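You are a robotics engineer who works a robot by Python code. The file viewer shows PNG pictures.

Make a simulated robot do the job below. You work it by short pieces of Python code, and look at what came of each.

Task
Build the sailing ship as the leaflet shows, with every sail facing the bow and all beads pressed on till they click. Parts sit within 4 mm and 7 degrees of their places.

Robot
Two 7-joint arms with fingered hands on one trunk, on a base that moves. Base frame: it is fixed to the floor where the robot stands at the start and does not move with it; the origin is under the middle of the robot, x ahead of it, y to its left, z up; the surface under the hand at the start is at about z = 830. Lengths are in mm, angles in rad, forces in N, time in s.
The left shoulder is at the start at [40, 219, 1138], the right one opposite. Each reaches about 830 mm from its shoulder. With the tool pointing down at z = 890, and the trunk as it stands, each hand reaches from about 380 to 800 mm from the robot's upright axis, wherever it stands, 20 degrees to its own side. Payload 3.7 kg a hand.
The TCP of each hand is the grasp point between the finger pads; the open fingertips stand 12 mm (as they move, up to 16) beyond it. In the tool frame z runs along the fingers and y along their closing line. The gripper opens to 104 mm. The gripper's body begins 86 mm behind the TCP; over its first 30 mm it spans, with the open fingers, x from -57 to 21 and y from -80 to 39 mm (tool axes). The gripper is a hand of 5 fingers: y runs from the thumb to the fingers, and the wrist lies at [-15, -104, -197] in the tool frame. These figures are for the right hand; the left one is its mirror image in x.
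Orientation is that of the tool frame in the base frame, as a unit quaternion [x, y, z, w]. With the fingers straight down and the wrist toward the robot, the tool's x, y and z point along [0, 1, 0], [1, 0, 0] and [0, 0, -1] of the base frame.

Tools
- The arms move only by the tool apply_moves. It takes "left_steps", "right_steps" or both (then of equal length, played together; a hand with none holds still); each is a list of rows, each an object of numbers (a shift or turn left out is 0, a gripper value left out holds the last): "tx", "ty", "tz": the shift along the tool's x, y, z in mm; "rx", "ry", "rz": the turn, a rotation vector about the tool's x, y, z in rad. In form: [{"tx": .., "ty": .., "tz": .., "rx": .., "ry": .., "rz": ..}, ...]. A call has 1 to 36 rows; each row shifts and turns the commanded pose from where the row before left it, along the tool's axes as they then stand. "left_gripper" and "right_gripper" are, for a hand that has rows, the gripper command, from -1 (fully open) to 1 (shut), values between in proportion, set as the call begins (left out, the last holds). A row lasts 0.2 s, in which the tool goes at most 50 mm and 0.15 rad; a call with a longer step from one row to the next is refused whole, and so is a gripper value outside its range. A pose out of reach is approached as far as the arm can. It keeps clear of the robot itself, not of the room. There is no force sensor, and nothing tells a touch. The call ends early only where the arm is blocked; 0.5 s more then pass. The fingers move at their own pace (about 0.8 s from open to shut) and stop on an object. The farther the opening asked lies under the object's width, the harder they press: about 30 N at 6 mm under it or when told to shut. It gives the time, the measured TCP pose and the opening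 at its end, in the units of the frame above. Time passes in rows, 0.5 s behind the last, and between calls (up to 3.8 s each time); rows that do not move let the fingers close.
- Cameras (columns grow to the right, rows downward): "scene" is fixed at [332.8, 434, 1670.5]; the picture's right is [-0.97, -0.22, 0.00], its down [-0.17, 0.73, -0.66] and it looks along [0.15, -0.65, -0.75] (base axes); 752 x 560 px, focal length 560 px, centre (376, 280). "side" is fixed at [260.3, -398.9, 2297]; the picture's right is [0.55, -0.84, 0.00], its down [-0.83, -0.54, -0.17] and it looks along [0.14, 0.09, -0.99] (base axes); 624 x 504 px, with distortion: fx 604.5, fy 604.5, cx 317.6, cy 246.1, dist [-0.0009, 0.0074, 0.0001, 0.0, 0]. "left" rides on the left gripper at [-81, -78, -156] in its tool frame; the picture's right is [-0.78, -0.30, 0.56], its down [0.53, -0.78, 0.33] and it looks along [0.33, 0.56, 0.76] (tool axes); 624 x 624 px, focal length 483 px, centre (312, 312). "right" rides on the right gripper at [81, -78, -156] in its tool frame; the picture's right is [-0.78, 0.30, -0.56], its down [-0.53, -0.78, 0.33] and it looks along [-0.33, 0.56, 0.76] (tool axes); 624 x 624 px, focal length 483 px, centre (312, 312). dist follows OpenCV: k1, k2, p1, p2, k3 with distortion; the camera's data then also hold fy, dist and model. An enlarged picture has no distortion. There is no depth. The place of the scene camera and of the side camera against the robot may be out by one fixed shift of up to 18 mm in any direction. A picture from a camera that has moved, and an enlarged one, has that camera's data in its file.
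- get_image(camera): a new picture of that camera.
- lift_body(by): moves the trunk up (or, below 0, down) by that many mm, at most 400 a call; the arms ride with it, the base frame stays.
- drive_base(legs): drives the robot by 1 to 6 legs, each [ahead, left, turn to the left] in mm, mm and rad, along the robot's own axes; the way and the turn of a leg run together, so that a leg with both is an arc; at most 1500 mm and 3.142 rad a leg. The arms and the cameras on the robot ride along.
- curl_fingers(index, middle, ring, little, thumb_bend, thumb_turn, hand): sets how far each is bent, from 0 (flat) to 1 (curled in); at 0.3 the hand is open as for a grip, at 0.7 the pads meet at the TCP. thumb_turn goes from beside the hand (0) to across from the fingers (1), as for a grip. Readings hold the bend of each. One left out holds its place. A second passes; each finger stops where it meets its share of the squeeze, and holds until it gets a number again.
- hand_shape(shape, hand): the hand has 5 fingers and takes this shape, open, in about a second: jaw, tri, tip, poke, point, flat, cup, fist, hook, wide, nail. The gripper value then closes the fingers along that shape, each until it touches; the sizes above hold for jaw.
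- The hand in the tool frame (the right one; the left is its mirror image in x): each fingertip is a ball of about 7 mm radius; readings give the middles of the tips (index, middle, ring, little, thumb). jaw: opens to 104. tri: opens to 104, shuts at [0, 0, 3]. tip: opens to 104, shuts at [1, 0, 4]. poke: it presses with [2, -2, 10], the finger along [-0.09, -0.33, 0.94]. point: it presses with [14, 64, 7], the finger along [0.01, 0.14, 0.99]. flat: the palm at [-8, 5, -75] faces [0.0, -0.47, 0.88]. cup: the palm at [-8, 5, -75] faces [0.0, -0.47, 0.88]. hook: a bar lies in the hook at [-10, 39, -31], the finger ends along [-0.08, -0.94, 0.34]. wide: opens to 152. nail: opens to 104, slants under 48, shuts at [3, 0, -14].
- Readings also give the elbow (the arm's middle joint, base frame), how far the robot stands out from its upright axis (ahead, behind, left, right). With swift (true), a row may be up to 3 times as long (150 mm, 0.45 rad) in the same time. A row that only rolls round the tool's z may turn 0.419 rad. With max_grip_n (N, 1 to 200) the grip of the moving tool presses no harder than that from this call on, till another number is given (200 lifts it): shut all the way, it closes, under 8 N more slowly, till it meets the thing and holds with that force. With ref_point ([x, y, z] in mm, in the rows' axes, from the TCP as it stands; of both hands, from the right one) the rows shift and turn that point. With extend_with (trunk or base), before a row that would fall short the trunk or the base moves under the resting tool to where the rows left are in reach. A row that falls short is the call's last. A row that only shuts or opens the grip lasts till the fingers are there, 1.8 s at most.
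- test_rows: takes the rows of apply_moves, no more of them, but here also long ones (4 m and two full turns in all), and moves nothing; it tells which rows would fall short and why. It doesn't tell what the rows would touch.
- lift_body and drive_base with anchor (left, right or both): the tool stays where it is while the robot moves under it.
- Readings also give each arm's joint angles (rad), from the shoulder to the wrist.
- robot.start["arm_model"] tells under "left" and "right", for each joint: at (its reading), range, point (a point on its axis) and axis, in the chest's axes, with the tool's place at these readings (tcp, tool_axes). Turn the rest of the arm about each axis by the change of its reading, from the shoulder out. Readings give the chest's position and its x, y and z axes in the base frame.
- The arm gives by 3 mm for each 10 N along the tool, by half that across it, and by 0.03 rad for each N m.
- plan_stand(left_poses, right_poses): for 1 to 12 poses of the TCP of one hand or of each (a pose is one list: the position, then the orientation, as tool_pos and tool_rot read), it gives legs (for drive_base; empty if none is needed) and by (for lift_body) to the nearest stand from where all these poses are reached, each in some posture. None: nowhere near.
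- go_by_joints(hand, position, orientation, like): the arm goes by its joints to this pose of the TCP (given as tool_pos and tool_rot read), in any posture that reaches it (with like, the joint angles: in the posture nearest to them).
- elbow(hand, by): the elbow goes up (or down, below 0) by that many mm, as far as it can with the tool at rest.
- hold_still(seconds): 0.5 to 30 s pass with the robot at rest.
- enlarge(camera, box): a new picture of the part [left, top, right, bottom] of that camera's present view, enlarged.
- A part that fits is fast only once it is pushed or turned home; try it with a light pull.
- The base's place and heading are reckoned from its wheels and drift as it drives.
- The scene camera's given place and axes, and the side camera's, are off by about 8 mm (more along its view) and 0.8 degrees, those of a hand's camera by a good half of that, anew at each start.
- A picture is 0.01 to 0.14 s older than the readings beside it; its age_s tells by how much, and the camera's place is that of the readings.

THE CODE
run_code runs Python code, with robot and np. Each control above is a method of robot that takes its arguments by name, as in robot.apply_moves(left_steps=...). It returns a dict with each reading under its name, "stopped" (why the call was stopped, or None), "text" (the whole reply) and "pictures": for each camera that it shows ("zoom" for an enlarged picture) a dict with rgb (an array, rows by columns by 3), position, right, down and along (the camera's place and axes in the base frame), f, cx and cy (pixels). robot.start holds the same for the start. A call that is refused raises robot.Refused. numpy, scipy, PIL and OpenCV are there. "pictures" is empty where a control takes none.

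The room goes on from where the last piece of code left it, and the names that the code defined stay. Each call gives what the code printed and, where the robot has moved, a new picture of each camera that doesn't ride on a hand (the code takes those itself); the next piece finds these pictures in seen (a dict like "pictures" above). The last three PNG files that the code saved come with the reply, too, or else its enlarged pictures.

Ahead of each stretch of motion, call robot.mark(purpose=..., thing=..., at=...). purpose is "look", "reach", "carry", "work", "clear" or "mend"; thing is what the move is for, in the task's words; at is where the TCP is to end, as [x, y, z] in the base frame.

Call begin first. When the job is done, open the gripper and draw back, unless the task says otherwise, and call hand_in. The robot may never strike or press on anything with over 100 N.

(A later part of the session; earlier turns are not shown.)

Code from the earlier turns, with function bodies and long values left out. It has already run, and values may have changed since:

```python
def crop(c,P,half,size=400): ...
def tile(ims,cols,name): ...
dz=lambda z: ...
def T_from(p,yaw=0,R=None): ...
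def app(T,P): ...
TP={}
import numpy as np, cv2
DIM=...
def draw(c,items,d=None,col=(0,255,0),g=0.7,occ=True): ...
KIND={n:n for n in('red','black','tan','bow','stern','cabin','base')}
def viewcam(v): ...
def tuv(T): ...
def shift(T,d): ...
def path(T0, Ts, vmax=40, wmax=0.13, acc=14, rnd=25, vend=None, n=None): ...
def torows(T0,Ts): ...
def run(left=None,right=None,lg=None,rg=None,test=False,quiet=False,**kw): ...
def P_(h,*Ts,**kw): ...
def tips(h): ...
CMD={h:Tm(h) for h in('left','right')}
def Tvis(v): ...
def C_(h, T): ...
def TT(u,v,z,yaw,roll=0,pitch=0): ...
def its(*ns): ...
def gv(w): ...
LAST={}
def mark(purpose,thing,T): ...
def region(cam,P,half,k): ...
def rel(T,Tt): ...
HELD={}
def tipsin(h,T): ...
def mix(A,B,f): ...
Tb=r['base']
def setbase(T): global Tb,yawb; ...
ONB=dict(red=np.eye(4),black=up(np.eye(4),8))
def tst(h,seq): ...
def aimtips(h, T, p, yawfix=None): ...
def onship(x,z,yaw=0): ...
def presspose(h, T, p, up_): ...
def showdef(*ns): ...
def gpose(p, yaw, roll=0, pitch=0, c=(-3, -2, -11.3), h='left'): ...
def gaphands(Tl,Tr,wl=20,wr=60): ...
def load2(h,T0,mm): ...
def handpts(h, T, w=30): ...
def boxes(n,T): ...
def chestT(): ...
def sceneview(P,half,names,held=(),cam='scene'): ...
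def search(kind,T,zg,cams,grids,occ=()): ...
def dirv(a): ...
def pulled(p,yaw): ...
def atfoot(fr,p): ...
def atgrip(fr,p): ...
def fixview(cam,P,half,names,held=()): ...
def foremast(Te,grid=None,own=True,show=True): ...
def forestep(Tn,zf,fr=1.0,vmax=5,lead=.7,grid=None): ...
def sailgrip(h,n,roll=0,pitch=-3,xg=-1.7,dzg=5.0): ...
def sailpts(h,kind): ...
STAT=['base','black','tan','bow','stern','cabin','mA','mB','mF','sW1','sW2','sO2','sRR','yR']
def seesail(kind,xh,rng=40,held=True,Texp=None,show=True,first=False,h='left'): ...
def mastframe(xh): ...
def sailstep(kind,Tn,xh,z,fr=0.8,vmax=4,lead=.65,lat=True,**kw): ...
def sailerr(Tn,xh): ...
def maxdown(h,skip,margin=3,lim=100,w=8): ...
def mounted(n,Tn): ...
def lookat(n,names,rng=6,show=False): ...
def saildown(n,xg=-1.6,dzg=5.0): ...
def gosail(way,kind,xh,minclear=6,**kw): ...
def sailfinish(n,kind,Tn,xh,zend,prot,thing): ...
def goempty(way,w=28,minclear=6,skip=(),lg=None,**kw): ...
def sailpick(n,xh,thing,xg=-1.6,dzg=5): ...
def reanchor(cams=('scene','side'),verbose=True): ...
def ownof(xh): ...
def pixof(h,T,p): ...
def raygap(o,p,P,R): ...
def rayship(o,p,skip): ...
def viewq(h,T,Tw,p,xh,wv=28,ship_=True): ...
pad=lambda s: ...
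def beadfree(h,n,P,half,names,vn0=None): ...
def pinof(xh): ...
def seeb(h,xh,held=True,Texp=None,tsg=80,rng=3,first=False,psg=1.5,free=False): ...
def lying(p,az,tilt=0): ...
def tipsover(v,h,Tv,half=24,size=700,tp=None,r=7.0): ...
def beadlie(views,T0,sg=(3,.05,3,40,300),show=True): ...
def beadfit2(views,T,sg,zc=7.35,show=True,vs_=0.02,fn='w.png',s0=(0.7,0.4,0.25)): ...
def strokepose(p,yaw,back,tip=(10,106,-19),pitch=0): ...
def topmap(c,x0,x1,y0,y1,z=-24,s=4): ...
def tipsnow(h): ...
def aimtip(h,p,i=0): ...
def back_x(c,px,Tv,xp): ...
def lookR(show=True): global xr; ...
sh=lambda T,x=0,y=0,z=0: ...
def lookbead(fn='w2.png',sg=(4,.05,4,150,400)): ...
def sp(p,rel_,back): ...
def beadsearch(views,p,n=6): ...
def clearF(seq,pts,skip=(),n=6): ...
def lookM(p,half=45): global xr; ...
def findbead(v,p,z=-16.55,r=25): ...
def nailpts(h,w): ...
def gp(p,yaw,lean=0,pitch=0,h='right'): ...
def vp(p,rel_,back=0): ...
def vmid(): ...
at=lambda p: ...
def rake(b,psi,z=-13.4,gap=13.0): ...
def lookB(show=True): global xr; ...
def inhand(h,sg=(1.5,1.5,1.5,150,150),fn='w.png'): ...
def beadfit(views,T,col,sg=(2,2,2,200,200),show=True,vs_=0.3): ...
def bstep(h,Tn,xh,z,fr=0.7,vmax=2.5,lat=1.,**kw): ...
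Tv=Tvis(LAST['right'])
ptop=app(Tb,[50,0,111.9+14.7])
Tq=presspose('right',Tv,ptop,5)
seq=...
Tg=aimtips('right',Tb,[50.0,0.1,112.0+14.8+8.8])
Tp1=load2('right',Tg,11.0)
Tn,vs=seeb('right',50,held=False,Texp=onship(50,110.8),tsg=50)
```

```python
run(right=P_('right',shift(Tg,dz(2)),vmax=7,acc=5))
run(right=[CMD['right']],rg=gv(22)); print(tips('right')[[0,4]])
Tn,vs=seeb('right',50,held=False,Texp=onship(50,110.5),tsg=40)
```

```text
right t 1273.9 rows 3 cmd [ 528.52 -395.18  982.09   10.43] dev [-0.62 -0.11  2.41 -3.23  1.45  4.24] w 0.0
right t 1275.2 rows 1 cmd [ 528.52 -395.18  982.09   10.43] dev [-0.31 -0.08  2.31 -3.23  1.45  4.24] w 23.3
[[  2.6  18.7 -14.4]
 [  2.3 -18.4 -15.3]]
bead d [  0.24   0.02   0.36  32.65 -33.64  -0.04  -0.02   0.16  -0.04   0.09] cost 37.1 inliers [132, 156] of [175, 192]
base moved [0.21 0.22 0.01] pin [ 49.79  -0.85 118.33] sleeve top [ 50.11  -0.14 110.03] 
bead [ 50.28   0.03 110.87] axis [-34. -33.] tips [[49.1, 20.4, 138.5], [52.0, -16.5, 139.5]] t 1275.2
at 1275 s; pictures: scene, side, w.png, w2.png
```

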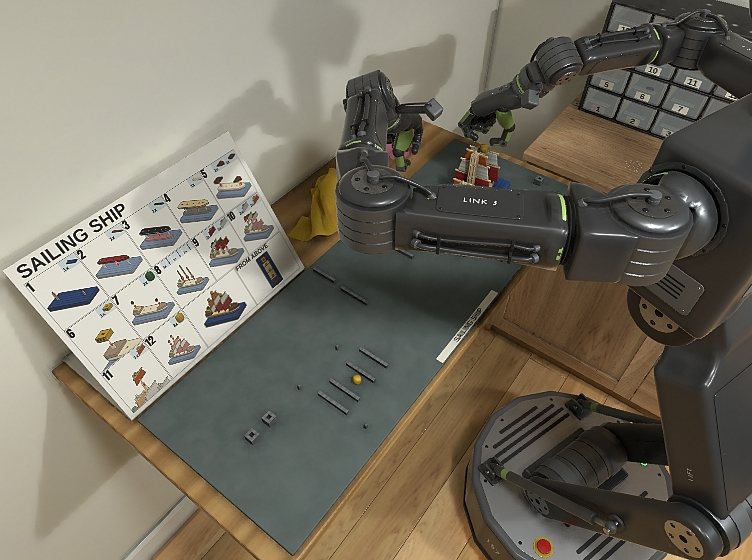

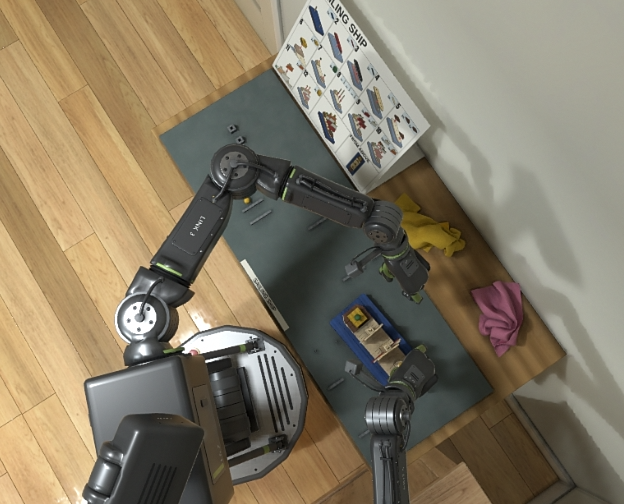

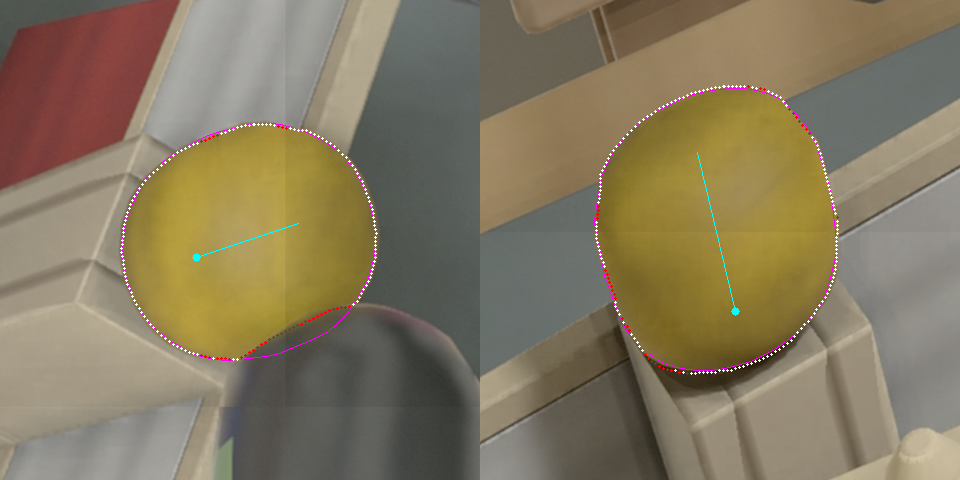

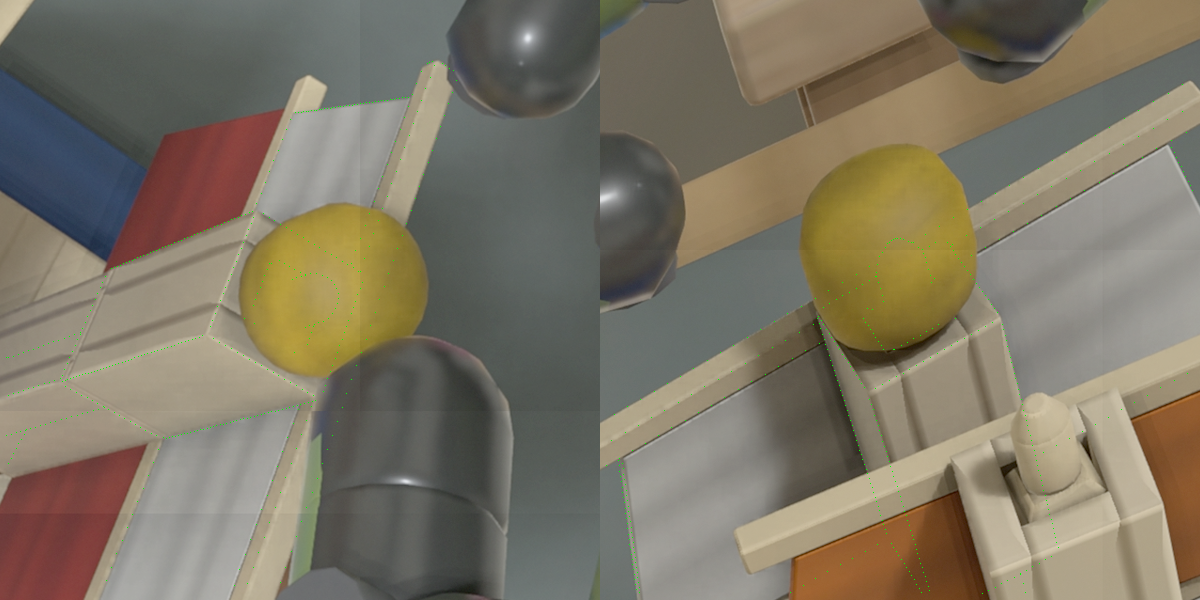

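```python
Tg2=aimtips('right',Tb,[50.1,0,110.6+10.8])
mark('work','yellow bead',Tg2)
run(right=P_('right',shift(Tg2,dz(12)),Tg2,vmax=7,acc=5,vend=3,rnd=2)); print(tipsin('right',Tb)[[0,4]].round(1))
run(right=[CMD['right']]*3,rg=gv(9),max_grip_n=2); print(tips('right')[[0,4]])
ONB0={k:v.copy() for k,v in ONB.items()}
Tn,vs=seeb('right',50,held=False,Texp=onship(50,110.7),tsg=40)
```

```text
right t 1276.7 rows 5 cmd [ 526.53 -394.94  964.46   10.43] dev [-2.28  1.02  1.94 -3.23  1.45  4.24] w 23.3
[[ 49.1  20.4 138.5]
 [ 52.  -16.5 139.5]]
right t 1278.2 rows 3 cmd [ 526.53 -394.94  964.46   10.43] dev [-2.1   0.87  2.04 -3.23  1.45  2.67] w 11.9
[[  3.1  12.2 -14.1]
 [  1.8 -15.  -16.4]]
bead d [ -0.17  -1.24   0.28  48.71 -69.58  -0.08   0.08   0.14  -0.     0.05] cost 139.7 inliers [128, 116] of [176, 209]
base moved [-0.02 -0.19  0.37] pin [ 49.66  -1.28 118.3 ] sleeve top [ 50.21  -0.88 110.11] 
bead [ 50.36  -0.71 111.  ] axis [-70. -49.] tips [[48.5, 11.5, 119.8], [51.7, -15.6, 122.1]] t 1278.2
at 1279 s; pictures: scene, side, w.png, w2.png
```

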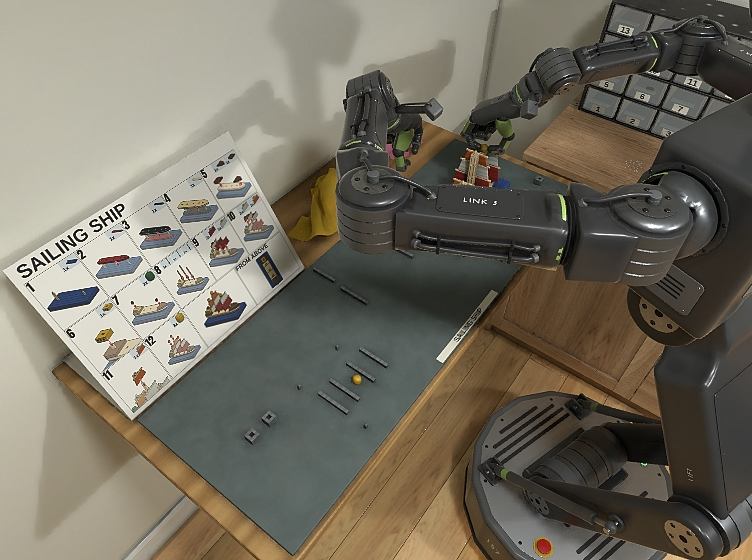

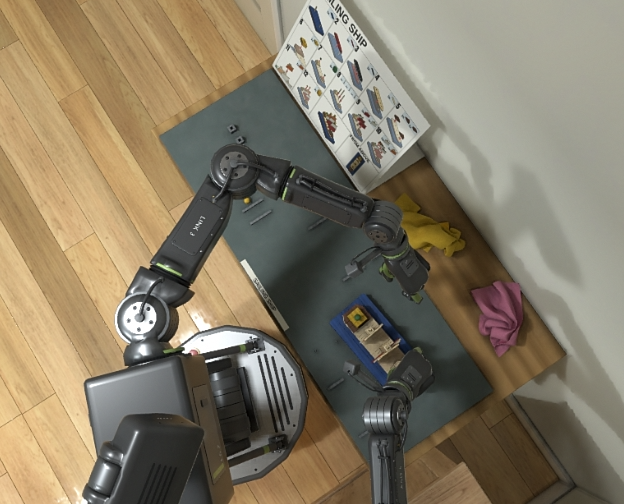

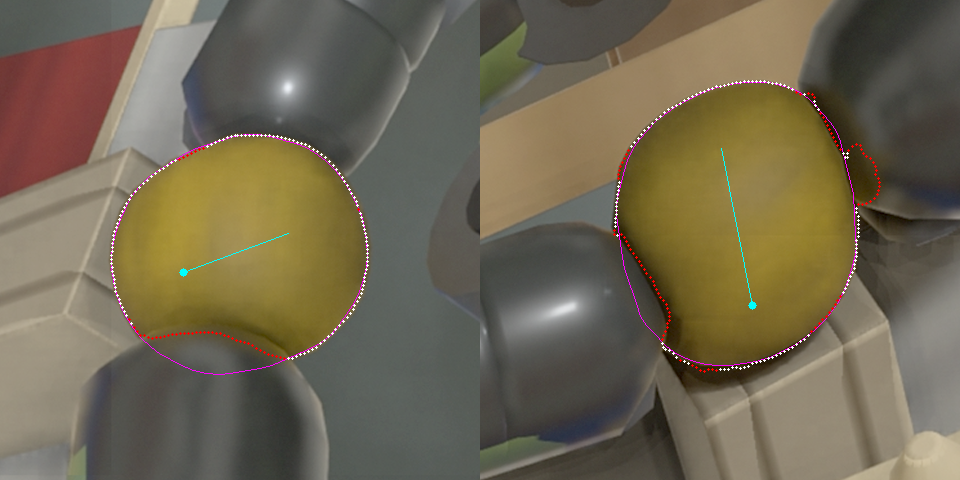

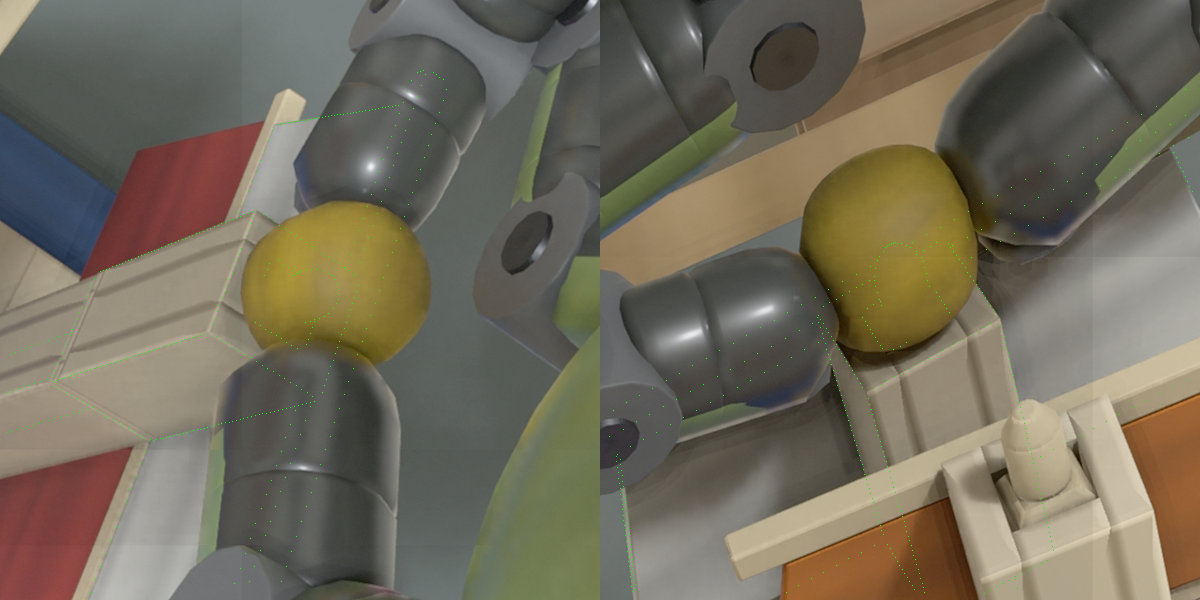

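```python
Tpl=CMD['right'].copy(); xa=region('left',app(Tb,[50,0,70.]),70,3)
run(right=[shift(Tpl,dz(z)) for z in(1.5,3.2,4.2)]); print(tips('right')[[0,4]])
Tn,vs=seeb('right',50,held=False,Texp=onship(50,113),tsg=40,free=True)
print({n:round(ONB[n][2,3]-ONB0[n][2,3],2) for n in ownof(50)})
```

```text
right t 1279.8 rows 3 cmd [ 526.53 -394.94  968.66   10.43] dev [-1.26  0.69  2.14 -3.23  1.45  4.24] w 11.6
[[  2.5  12.  -12.5]
 [  1.8 -15.  -16.4]]
bead d [ -0.03  -0.8    2.33  41.6  -81.11  -0.1    0.07   0.11  -0.05  -0.02] cost 144.7 inliers [119, 115] of [177, 213]
base moved [ 0.09  0.02 -0.31] pin [ 49.38  -1.55 122.64] sleeve top [ 50.18  -0.65 114.59] 
bead [ 50.47  -0.51 115.36] axis [-81. -42.] tips [[49.1, 11.6, 122.6], [51.7, -15.3, 126.5]] t 1279.8
{'mF': np.float64(4.32), 'sRL': np.float64(2.24), 'sW1': np.float64(4.56)}
at 1280 s; pictures: scene, side, w.png, w2.png
```

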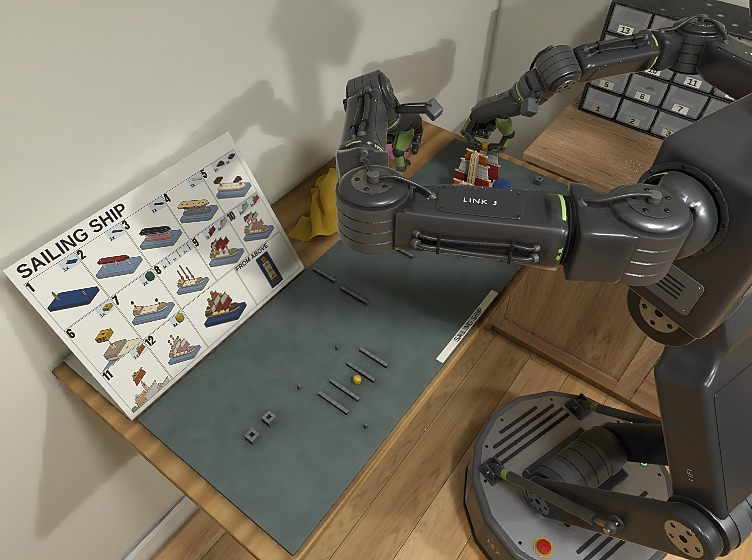

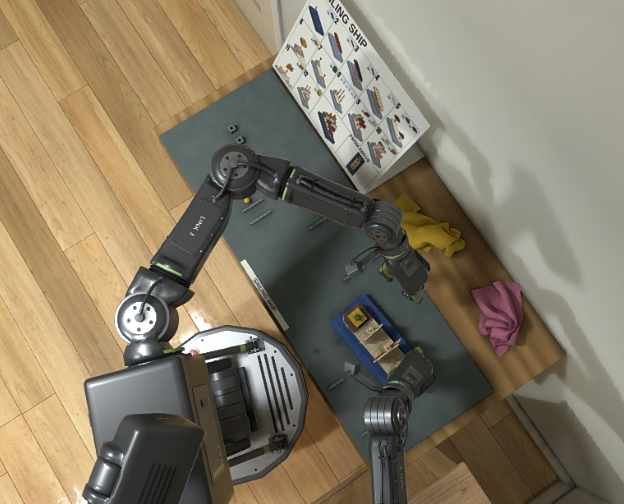

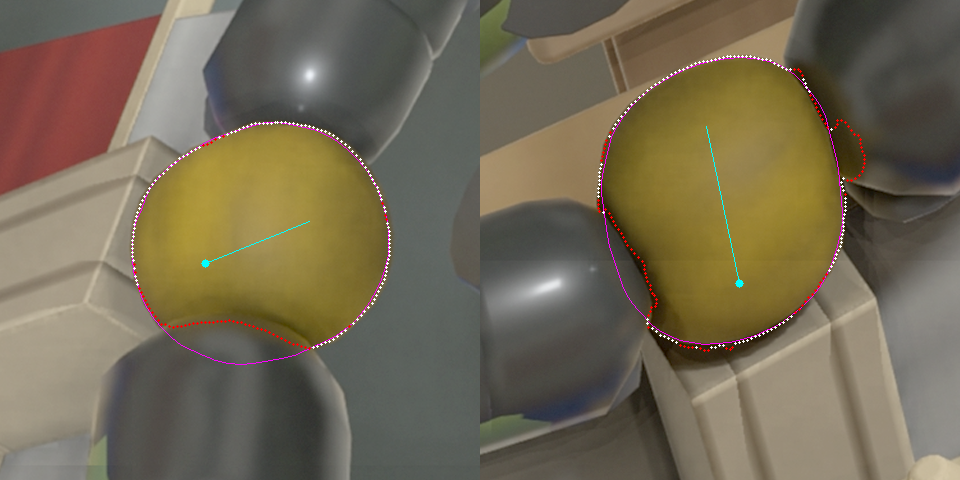

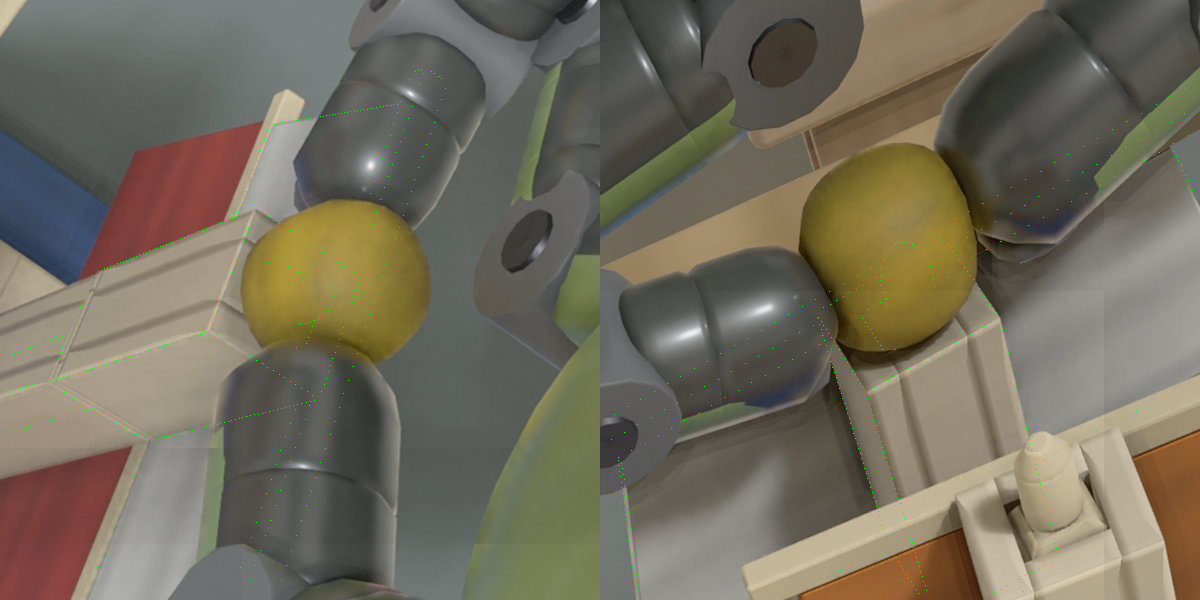

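```python
run(right=[shift(Tpl,dz(z)) for z in(2.5,0.5,-0.8)])
mark('clear','yellow bead',shift(Tpl,dz(25)))
run(right=[CMD['right']],rg=gv(24),max_grip_n=20); print(tips('right')[[0,4]])
for n in ownof(50): ONB[n]=ONB0[n].copy()
setbase(Tb)
Tn,vs=seeb('right',50,held=False,Texp=onship(50,110.7),tsg=40,free=True)
print({n:(round(ONB[n][2,3],2),round(ONB0[n][2,3],2),round(np.degrees(np.arctan2(ONB[n][1,0],ONB[n][0,0])),1)) for n in ONB if KIND[n][:4] in('mast','sail')})
showdef('pixof','rayship','gaphands','raygap','goempty','fly','remember','beadonmat','beadfree','upright','toolfor','bring','onray','beadinhand')
```

```text
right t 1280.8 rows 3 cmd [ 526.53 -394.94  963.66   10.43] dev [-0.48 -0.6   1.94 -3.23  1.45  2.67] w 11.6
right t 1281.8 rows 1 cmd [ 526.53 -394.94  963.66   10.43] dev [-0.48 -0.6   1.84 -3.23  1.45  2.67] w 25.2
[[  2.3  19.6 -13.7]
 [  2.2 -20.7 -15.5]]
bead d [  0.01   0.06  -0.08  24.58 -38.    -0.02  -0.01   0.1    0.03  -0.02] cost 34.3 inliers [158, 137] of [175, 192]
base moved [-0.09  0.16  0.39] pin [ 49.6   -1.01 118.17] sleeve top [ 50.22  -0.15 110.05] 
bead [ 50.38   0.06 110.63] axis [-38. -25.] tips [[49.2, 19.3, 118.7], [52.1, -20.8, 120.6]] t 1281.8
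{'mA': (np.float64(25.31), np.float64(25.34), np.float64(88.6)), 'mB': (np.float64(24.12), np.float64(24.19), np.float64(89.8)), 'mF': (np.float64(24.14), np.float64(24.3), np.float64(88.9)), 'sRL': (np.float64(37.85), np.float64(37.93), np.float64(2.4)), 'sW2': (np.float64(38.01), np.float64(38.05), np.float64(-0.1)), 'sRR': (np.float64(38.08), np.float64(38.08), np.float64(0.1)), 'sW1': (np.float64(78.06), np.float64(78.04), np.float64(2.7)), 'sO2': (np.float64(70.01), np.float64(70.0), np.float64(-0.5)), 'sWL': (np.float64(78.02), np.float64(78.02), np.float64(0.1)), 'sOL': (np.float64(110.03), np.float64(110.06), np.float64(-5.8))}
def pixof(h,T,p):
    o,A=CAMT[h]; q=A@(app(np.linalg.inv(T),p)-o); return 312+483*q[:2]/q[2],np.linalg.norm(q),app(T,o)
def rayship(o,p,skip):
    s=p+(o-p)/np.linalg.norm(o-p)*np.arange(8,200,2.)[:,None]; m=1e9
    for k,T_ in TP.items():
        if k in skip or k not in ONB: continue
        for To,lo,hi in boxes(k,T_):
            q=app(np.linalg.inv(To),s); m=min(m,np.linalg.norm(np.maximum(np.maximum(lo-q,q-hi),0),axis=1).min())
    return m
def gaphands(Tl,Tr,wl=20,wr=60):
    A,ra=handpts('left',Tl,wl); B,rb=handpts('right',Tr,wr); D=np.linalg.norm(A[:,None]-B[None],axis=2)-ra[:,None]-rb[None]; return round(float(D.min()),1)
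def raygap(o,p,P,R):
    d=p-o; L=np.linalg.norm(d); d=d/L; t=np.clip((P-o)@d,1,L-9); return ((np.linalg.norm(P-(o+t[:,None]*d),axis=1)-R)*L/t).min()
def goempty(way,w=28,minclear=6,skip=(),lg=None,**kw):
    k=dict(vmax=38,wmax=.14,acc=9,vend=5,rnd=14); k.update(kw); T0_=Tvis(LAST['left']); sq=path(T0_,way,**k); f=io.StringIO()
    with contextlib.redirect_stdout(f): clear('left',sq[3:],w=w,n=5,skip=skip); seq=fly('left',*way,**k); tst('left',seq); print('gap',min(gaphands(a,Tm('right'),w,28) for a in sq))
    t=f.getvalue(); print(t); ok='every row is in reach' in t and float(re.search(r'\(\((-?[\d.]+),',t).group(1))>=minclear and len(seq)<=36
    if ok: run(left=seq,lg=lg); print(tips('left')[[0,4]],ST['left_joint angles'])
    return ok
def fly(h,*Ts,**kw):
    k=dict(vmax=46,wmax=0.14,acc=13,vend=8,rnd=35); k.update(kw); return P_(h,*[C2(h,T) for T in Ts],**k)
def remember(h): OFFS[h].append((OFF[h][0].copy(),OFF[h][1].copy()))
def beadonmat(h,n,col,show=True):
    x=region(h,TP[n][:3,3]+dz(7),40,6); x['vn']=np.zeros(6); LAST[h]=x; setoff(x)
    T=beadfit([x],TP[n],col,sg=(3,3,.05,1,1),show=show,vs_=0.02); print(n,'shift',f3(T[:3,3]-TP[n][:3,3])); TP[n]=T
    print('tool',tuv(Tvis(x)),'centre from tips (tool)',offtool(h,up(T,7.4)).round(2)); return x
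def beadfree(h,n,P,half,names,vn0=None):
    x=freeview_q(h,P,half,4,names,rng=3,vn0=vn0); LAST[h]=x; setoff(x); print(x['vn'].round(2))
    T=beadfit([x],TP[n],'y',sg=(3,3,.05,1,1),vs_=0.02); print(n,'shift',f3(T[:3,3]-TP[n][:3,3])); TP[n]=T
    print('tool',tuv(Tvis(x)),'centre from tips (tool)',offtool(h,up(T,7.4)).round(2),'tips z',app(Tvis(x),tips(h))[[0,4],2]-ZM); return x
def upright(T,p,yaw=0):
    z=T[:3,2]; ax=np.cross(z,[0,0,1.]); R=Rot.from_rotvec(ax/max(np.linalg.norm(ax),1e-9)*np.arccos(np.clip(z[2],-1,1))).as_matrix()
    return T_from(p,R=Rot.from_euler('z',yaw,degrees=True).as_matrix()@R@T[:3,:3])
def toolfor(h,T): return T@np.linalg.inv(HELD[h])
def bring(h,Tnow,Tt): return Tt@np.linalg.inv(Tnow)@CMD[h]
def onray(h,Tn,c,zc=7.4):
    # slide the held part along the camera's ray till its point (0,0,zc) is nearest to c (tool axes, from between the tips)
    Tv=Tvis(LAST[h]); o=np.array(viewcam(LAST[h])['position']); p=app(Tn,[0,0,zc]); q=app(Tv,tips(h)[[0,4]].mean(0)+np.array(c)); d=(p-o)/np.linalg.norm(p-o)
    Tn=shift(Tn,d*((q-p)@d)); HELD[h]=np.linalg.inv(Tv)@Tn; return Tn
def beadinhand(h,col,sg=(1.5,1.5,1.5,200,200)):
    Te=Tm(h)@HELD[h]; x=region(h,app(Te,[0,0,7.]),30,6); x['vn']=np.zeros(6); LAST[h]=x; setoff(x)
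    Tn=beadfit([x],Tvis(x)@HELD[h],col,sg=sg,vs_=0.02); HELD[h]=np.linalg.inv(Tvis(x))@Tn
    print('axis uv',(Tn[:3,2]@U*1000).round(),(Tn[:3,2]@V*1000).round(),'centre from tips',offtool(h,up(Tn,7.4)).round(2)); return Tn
at 1282 s; pictures: scene, side, w.png, w2.png
```

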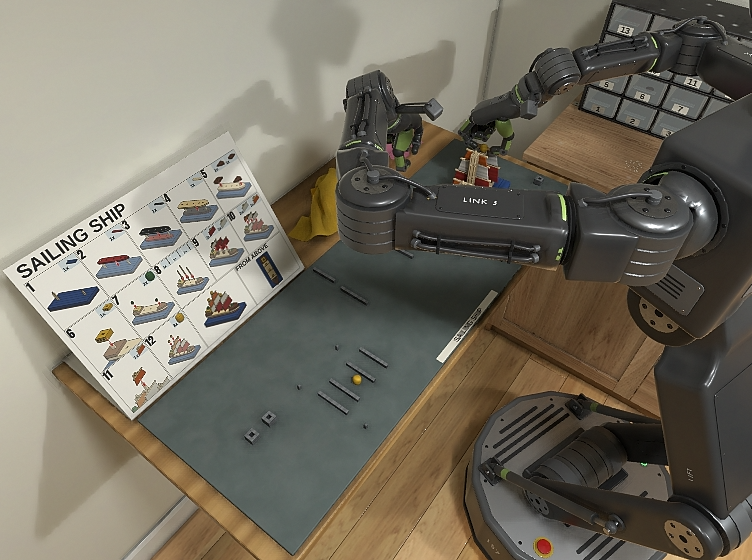

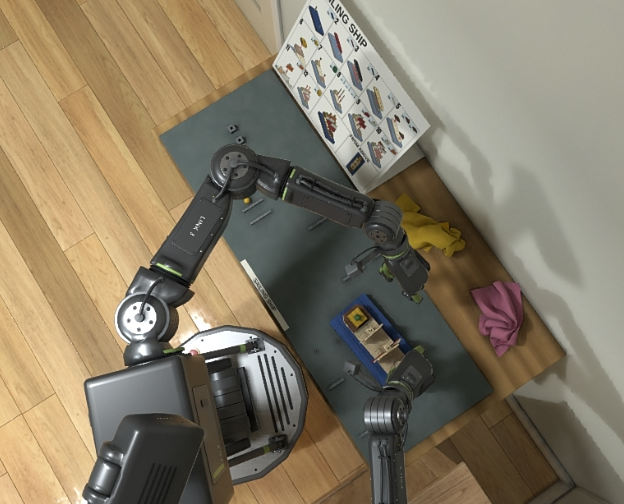

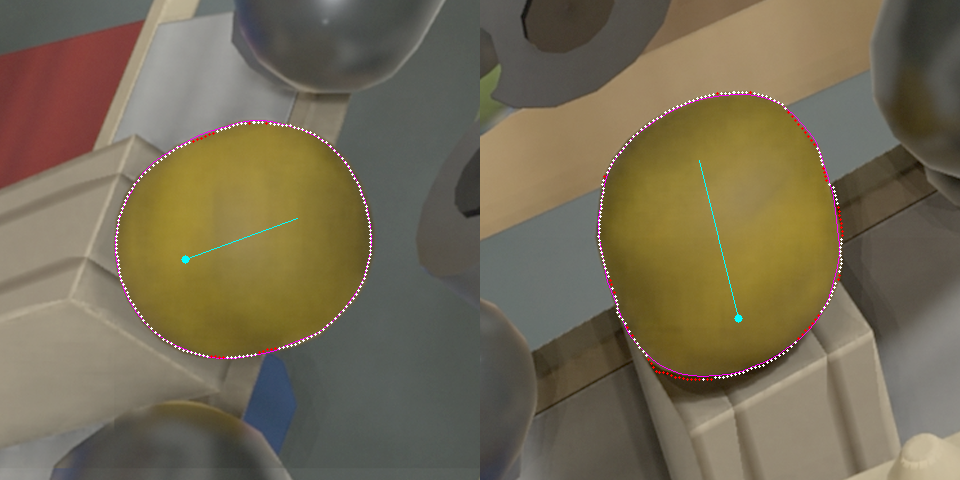

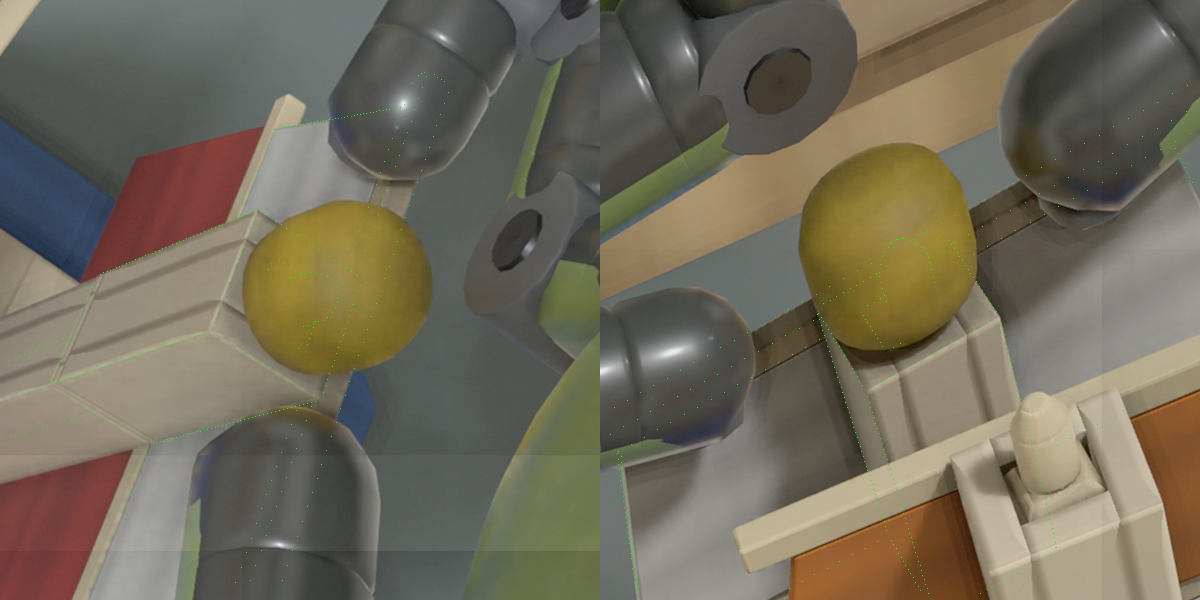

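```python
KIND['yR']=KIND['yM']; ONB['yR']=T_from([50.1,0,110.5],0); setbase(Tb); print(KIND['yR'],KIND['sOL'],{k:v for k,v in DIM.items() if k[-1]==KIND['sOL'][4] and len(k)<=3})
showdef('hv','its','seesail','draw')
tile([draw(dict(crop(viewcam(LAST[h]),app(ONB['sOL'] if False else TP['sOL'],[4,0,14.]),48,800),mask=None),its('sOL'),g=.6) for h in('right','left')],2,'w.png')
```

```text
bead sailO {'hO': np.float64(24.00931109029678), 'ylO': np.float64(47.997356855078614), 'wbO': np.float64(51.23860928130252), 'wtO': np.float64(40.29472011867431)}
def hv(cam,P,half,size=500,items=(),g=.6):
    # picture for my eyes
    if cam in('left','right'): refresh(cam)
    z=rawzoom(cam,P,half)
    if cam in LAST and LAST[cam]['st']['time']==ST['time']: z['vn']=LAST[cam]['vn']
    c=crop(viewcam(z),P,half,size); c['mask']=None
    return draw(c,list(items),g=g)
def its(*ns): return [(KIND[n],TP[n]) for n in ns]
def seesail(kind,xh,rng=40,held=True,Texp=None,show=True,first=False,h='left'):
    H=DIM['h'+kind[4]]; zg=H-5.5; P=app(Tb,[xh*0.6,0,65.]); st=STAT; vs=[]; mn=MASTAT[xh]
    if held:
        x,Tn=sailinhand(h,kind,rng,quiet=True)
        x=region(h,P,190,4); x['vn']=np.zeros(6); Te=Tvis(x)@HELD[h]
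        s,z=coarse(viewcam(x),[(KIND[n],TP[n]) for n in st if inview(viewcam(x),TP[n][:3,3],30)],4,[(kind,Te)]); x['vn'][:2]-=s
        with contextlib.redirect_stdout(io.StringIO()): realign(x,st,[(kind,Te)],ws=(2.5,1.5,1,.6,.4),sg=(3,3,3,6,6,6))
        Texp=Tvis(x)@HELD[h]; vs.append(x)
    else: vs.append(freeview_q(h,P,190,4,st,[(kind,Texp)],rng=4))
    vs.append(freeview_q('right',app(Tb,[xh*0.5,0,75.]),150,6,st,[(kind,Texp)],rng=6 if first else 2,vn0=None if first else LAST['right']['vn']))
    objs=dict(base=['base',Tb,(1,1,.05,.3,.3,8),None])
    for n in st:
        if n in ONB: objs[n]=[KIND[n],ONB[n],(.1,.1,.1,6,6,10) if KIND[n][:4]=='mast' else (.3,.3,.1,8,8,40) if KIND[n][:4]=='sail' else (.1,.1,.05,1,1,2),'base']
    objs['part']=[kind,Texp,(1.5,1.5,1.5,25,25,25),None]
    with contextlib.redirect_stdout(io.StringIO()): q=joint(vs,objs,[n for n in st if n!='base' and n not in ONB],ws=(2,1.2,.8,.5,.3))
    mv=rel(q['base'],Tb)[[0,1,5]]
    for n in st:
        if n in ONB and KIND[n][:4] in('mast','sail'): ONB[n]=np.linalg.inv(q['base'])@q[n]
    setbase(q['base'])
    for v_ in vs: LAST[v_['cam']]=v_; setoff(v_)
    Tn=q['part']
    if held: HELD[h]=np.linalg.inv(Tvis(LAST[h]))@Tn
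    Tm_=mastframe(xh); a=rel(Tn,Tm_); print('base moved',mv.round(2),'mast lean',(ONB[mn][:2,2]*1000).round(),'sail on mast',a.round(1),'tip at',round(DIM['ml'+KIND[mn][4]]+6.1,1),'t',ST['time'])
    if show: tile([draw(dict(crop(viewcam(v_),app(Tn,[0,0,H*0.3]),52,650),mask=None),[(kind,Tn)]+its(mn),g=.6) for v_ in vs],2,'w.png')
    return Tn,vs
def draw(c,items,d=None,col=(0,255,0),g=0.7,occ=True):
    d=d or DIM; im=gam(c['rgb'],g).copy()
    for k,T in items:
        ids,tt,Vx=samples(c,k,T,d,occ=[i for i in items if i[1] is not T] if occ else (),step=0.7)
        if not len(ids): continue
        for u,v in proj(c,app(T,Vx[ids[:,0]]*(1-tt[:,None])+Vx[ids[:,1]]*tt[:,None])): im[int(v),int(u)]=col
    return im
at 1282 s; pictures: w.png
```

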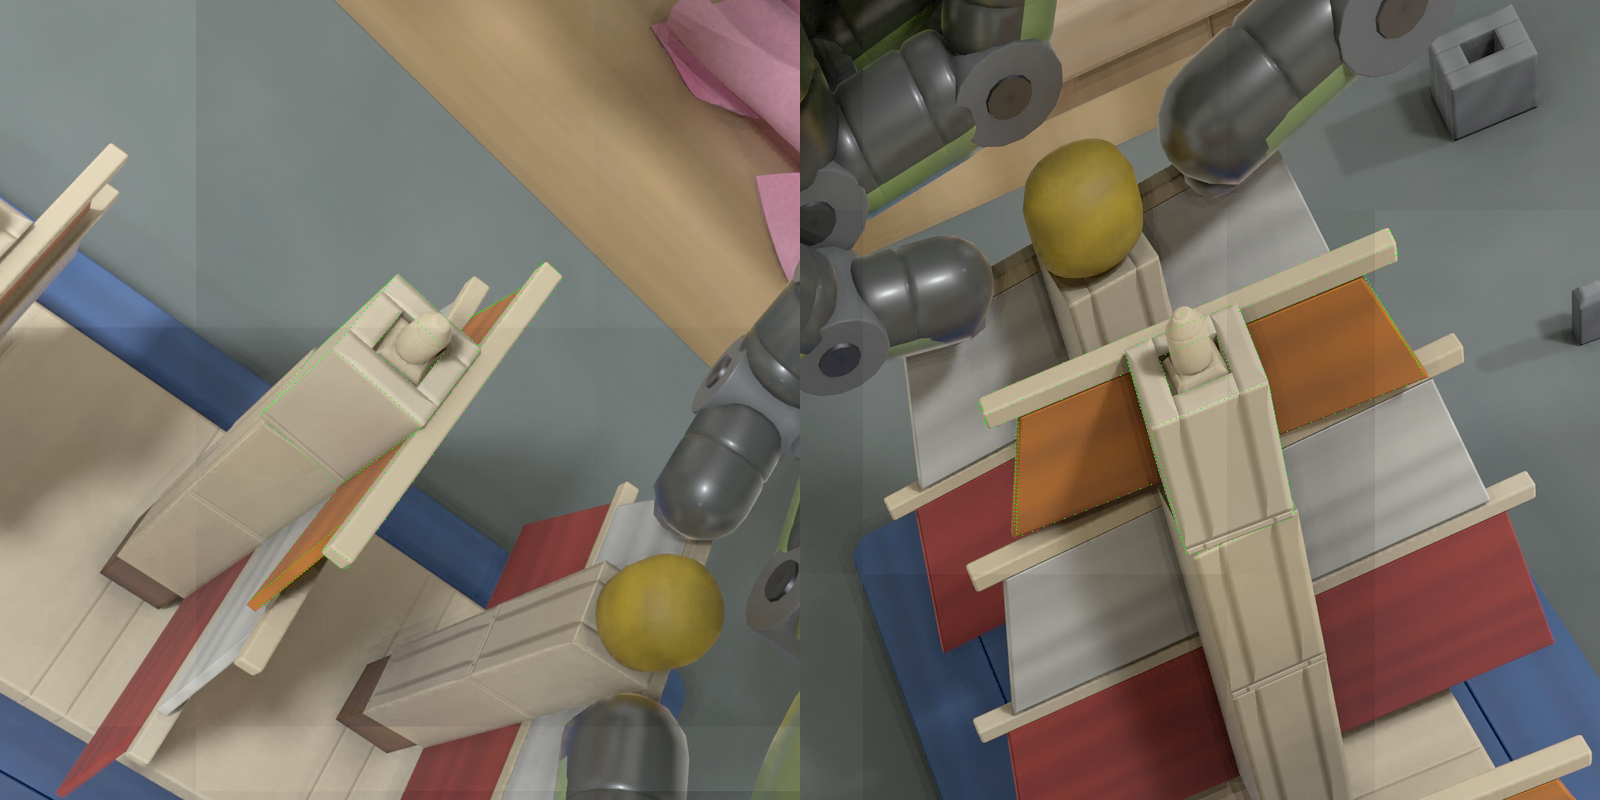

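```python
print(ONB['sOL'][:3,3], app(ONB['sOL'],[[9.5,19.3,21.6],[9.5,-20.8,21.6]]))
Tv=Tvis(LAST['right']); ti=tipsin('right',Tb)[0]
d=np.array([20.8,19.6,131.6])-ti; Tn1=shift(CMD['right'],Tb[:3,:3]@d)
seq=P_('right',shift(CMD['right'],Tb[:3,:3]@np.array([-3,0,10.])),Tn1,vmax=9,acc=5,vend=3,rnd=4)
vis=[shift(T,Tv[:3,3]-CMD['right'][:3,3]) for T in seq]
clearF(vis,nailpts('right',25))
# park search
def Lat(xh,yaw): return gpose(app(Tb,pinof(xh)+dz(10)),yaw,c=(-2.4,0,-12.5),h='left')
res=[]
for yaw in range(-10,100,10):
  for pitch in(0,-10,-20,-30):
    for roll in(-20,0,20):
      for u in range(380,620,30):
        for v in range(-660,-400,30):
          for z in(980,1020,1060):
            T=TT(u,v,z,yaw,roll,pitch); ok=True
            for xh in(-50,0):
                px,dd,o=pixof('right',T,app(Tb,pinof(xh)))
                if not(60<px[0]<564 and 60<px[1]<564) or dd>400: ok=False;break
            if ok: res.append((u,v,z,yaw,roll,pitch))
print(len(res))
```

```text
[  0.15  -0.2  110.03] [[ 11.53  18.03 131.66]
 [  7.47 -21.87 131.63]]
clear [((0.9, 5, 0), 'sOL'), ((4.7, 0, 7), 'yR'), ((7.1, 0, 8), 'sW1'), ((9.1, 0, 7), 'mF'), ((16.7, 5, 1), 'sWL'), ((16.8, 5, 0), 'mA')]
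6542
at 1282 s; pictures: none, as the robot has not moved
```

```python
out=[]
LT={(xh,y):Lat(xh,y) for xh in(-50,0) for y in(0,15)}
LP={k:handpts('left',T,13) for k,T in LT.items()}
for r in res:
    T=TT(*r); P,R=handpts('right',T,24); sc=[]
    q=app(np.linalg.inv(Tb),P); ds=np.linalg.norm(np.maximum(np.maximum(np.array([-125,-55,-24])-q,q-np.array([125,55,150])),0),axis=1)-R
    if ds.min()<15: continue
    best=None
    for y in(0,15):
        m=[]
        for xh in(-50,0):
            p=app(Tb,pinof(xh)); px,dd,o=pixof('right',T,p); _,_,o2=pixof('left',LT[xh,y],p)
            a=np.degrees(np.arccos((p-o)@(p-o2)/np.linalg.norm(p-o)/np.linalg.norm(p-o2)))
            g1=raygap(o,p,P[:-2],R[:-2]); 
            if g1<8 or a<45: m=None; break
            A,ra=LP[xh,y]; g2=raygap(o,p,A,ra); gh=(np.linalg.norm(A[:,None]-P[None],axis=2)-ra[:,None]-R[None]).min()
            if gh<25: m=None; break
            m.append((round(dd),round(a),round(np.degrees(np.arcsin((o-p)[2]/dd))),round(g1),round(g2,1),round(gh)))
        if m:
            s=rayship(pixof('right',T,app(Tb,pinof(-50)))[2],app(Tb,pinof(-50)),ownof(-50))
            if s>4: out.append((r,y,m,round(s)))
print(len(out))
out.sort(key=lambda o:-min(o[2][0][4],o[2][1][4])+0.01*o[2][0][0])
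for o in out[:25]: print(o)
```

```text
78
((500, -540, 980, 70, -20, -30), 0, [(395, 45, 12, 143, np.float64(9.2), 140), (347, 49, 6, 89, np.float64(8.9), 123)], 7)
((410, -480, 980, 50, -20, -30), 15, [(372, 45, 12, 102, np.float64(3.2), 84), (342, 53, 7, 40, np.float64(2.8), 85)], 31)
((410, -510, 980, 40, -20, -30), 15, [(375, 45, 12, 167, np.float64(3.1), 99), (345, 53, 6, 98, np.float64(2.7), 102)], 32)
((410, -450, 980, 50, -20, -30), 15, [(355, 46, 13, 77, np.float64(2.5), 71), (326, 54, 7, 15, np.float64(2.2), 72)], 35)
((380, -480, 980, 50, -20, -30), 15, [(396, 47, 12, 88, np.float64(2.8), 100), (367, 54, 6, 26, np.float64(2.6), 102)], 34)
((380, -450, 980, 20, -20, -30), 0, [(336, 46, 14, 155, np.float64(2.2), 73), (322, 55, 7, 84, np.float64(1.9), 86)], 41)
((410, -480, 980, 40, -20, -30), 15, [(358, 46, 13, 134, np.float64(2.4), 82), (330, 54, 7, 67, np.float64(2.1), 86)], 35)
((380, -510, 980, 40, -20, -30), 15, [(399, 47, 11, 155, np.float64(2.7), 112), (371, 54, 6, 88, np.float64(2.5), 120)], 34)
((380, -420, 980, 30, -20, -30), 0, [(342, 46, 13, 94, np.float64(2.2), 66), (328, 55, 7, 27, np.float64(1.9), 77)], 41)
((410, -420, 980, 20, -20, -30), 0, [(300, 45, 15, 121, np.float64(1.3), 43), (288, 56, 8, 51, np.float64(1.3), 57)], 42)
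((380, -450, 980, 10, -20, -30), 0, [(317, 46, 14, 185, np.float64(1.4), 69), (307, 57, 7, 109, np.float64(1.4), 87)], 42)
((410, -480, 980, 30, -20, -30), 15, [(340, 47, 13, 166, np.float64(1.6), 79), (316, 56, 7, 93, np.float64(1.6), 87)], 37)
((380, -510, 980, 30, -20, -30), 15, [(381, 48, 12, 196, np.float64(2.1), 109), (356, 56, 6, 123, np.float64(2.0), 119)], 36)
((410, -450, 980, 40, -20, -30), 15, [(342, 47, 13, 104, np.float64(1.7), 69), (318, 56, 7, 38, np.float64(1.6), 74)], 37)
((380, -480, 980, 40, -20, -30), 15, [(382, 48, 12, 123, np.float64(2.1), 96), (357, 56, 6, 58, np.float64(2.0), 104)], 36)
((440, -420, 980, 40, -20, -30), 15, [(302, 46, 15, 85, np.float64(1.1), 36), (279, 57, 8, 20, np.float64(1.1), 36)], 38)
((380, -420, 980, 20, -20, -30), 0, [(328, 47, 14, 120, np.float64(1.3), 63), (318, 57, 7, 52, np.float64(1.4), 79)], 42)
((440, -450, 980, 30, -20, -30), 15, [(301, 46, 15, 138, np.float64(1.0), 49), (278, 57, 8, 65, np.float64(1.1), 57)], 38)
((380, -480, 980, 30, -20, -30), 15, [(366, 49, 12, 159, np.float64(1.4), 94), (344, 58, 6, 89, np.float64(1.5), 106)], 38)
((380, -450, 980, 40, -20, -30), 15, [(367, 49, 12, 94, np.float64(1.4), 87), (345, 58, 6, 29, np.float64(1.5), 94)], 38)
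((410, -420, 980, 40, -20, -30), 15, [(328, 48, 14, 75, np.float64(0.9), 53), (307, 58, 7, 12, np.float64(1.2), 57)], 39)
((410, -450, 980, 30, -20, -30), 15, [(327, 48, 14, 131, np.float64(0.8), 66), (306, 58, 7, 61, np.float64(1.2), 72)], 39)
((410, -420, 980, 10, -20, -30), 0, [(283, 47, 16, 141, np.float64(0.3), 41), (276, 59, 8, 68, np.float64(0.9), 55)], 43)
((380, -420, 980, 10, -20, -30), 0, [(311, 49, 15, 145, np.float64(0.5), 59), (306, 60, 7, 75, np.float64(1.1), 76)], 43)
((380, -480, 980, 20, -20, -30), 15, [(347, 50, 13, 194, np.float64(0.7), 92), (329, 60, 7, 118, np.float64(1.2), 107)], 39)
at 1282 s; pictures: none, as the robot has not moved
```

```python
def ev(r,y=0):
    T=TT(*r); P,R=handpts('right',T,24); m=[]
    for xh in(-50,0):
        Tl=Lat(xh,y); A,ra=handpts('left',Tl,13); p=app(Tb,pinof(xh)); px,dd,o=pixof('right',T,p); _,_,o2=pixof('left',Tl,p)
        a=np.degrees(np.arccos((p-o)@(p-o2)/np.linalg.norm(p-o)/np.linalg.norm(p-o2)))
        m.append((px.round().tolist(),round(dd),round(a),round(np.degrees(np.arcsin((o-p)[2]/dd))),round(raygap(o,p,P[:-2],R[:-2])),round(raygap(o,p,A,ra),1),round(gaphands(Tl,T,24,24)),round(rayship(o,p,ownof(xh)))))
    return m
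for r in [(500,-540,980,70,-20,-30),(480,-530,980,65,-20,-30),(480,-520,985,65,-15,-30),(470,-520,990,65,-10,-28),(460,-510,985,60,-15,-28),(450,-500,985,55,-20,-28)]:
    print(r); 
    for y in(-10,0): print('   ',y,ev(r,y))
    sq=path(Tn1,[sh(Tn1,25,0,22),C_('right',TT(*r))],vmax=36,wmax=.14,acc=9,vend=6,rnd=14)
    t=robot.test_rows(right_steps=torows(CMD['right'],[Tn1]+sq))['text']; print('   ',len(sq),t[:200].split('fingertips')[0])
```

```text
(500, -540, 980, 70, -20, -30)
    -10 [([237.0, 138.0], 395, 48, 12, 143, np.float64(10.6), 157, 7), ([298.0, 148.0], 347, 52, 6, 89, np.float64(10.3), 138, 30)]
    0 [([237.0, 138.0], 395, 45, 12, 143, np.float64(9.2), 140, 7), ([298.0, 148.0], 347, 49, 6, 89, np.float64(8.9), 124, 30)]
    15 every row is in reach
right 
(480, -530, 980, 65, -20, -30)
    -10 [([238.0, 142.0], 387, 46, 12, 138, np.float64(9.8), 142, 11), ([302.0, 157.0], 343, 50, 7, 81, np.float64(9.5), 124, 32)]
    0 [([238.0, 142.0], 387, 44, 12, 138, np.float64(8.4), 126, 11), ([302.0, 157.0], 343, 48, 7, 81, np.float64(8.1), 112, 32)]
    15 every row is in reach
right 
(480, -520, 985, 65, -15, -30)
    -10 [([230.0, 160.0], 381, 44, 14, 133, np.float64(9.7), 133, 12), ([294.0, 171.0], 335, 47, 9, 77, np.float64(9.3), 115, 33)]
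    0 [([230.0, 160.0], 381, 41, 14, 133, np.float64(8.3), 117, 12), ([294.0, 171.0], 335, 46, 9, 77, np.float64(7.9), 102, 33)]
    14 every row is in reach
right 
(470, -520, 990, 65, -10, -28)
    -10 [([236.0, 171.0], 387, 41, 17, 125, np.float64(9.5), 129, 13), ([297.0, 178.0], 340, 44, 12, 72, np.float64(9.1), 110, 35)]
    0 [([236.0, 171.0], 387, 39, 17, 125, np.float64(8.1), 113, 13), ([297.0, 178.0], 340, 42, 12, 72, np.float64(7.6), 97, 35)]
    14 every row is in reach
right 
(460, -510, 985, 60, -15, -28)
    -10 [([238.0, 157.0], 375, 41, 15, 126, np.float64(8.9), 119, 18), ([306.0, 174.0], 332, 45, 10, 69, np.float64(8.3), 102, 36)]
    0 [([238.0, 157.0], 375, 39, 15, 126, np.float64(7.4), 104, 18), ([306.0, 174.0], 332, 44, 10, 69, np.float64(6.9), 92, 36)]
    14 every row is in reach
right 
(450, -500, 985, 55, -20, -28)
    -10 [([236.0, 148.0], 364, 41, 14, 128, np.float64(8.2), 106, 23), ([309.0, 174.0], 326, 46, 9, 65, np.float64(7.5), 94, 38)]
    0 [([236.0, 148.0], 364, 40, 14, 128, np.float64(6.7), 92, 23), ([309.0, 174.0], 326, 46, 9, 65, np.float64(6.1), 84, 38)]
    13 every row is in reach
right
at 1282 s; pictures: scene, side
```

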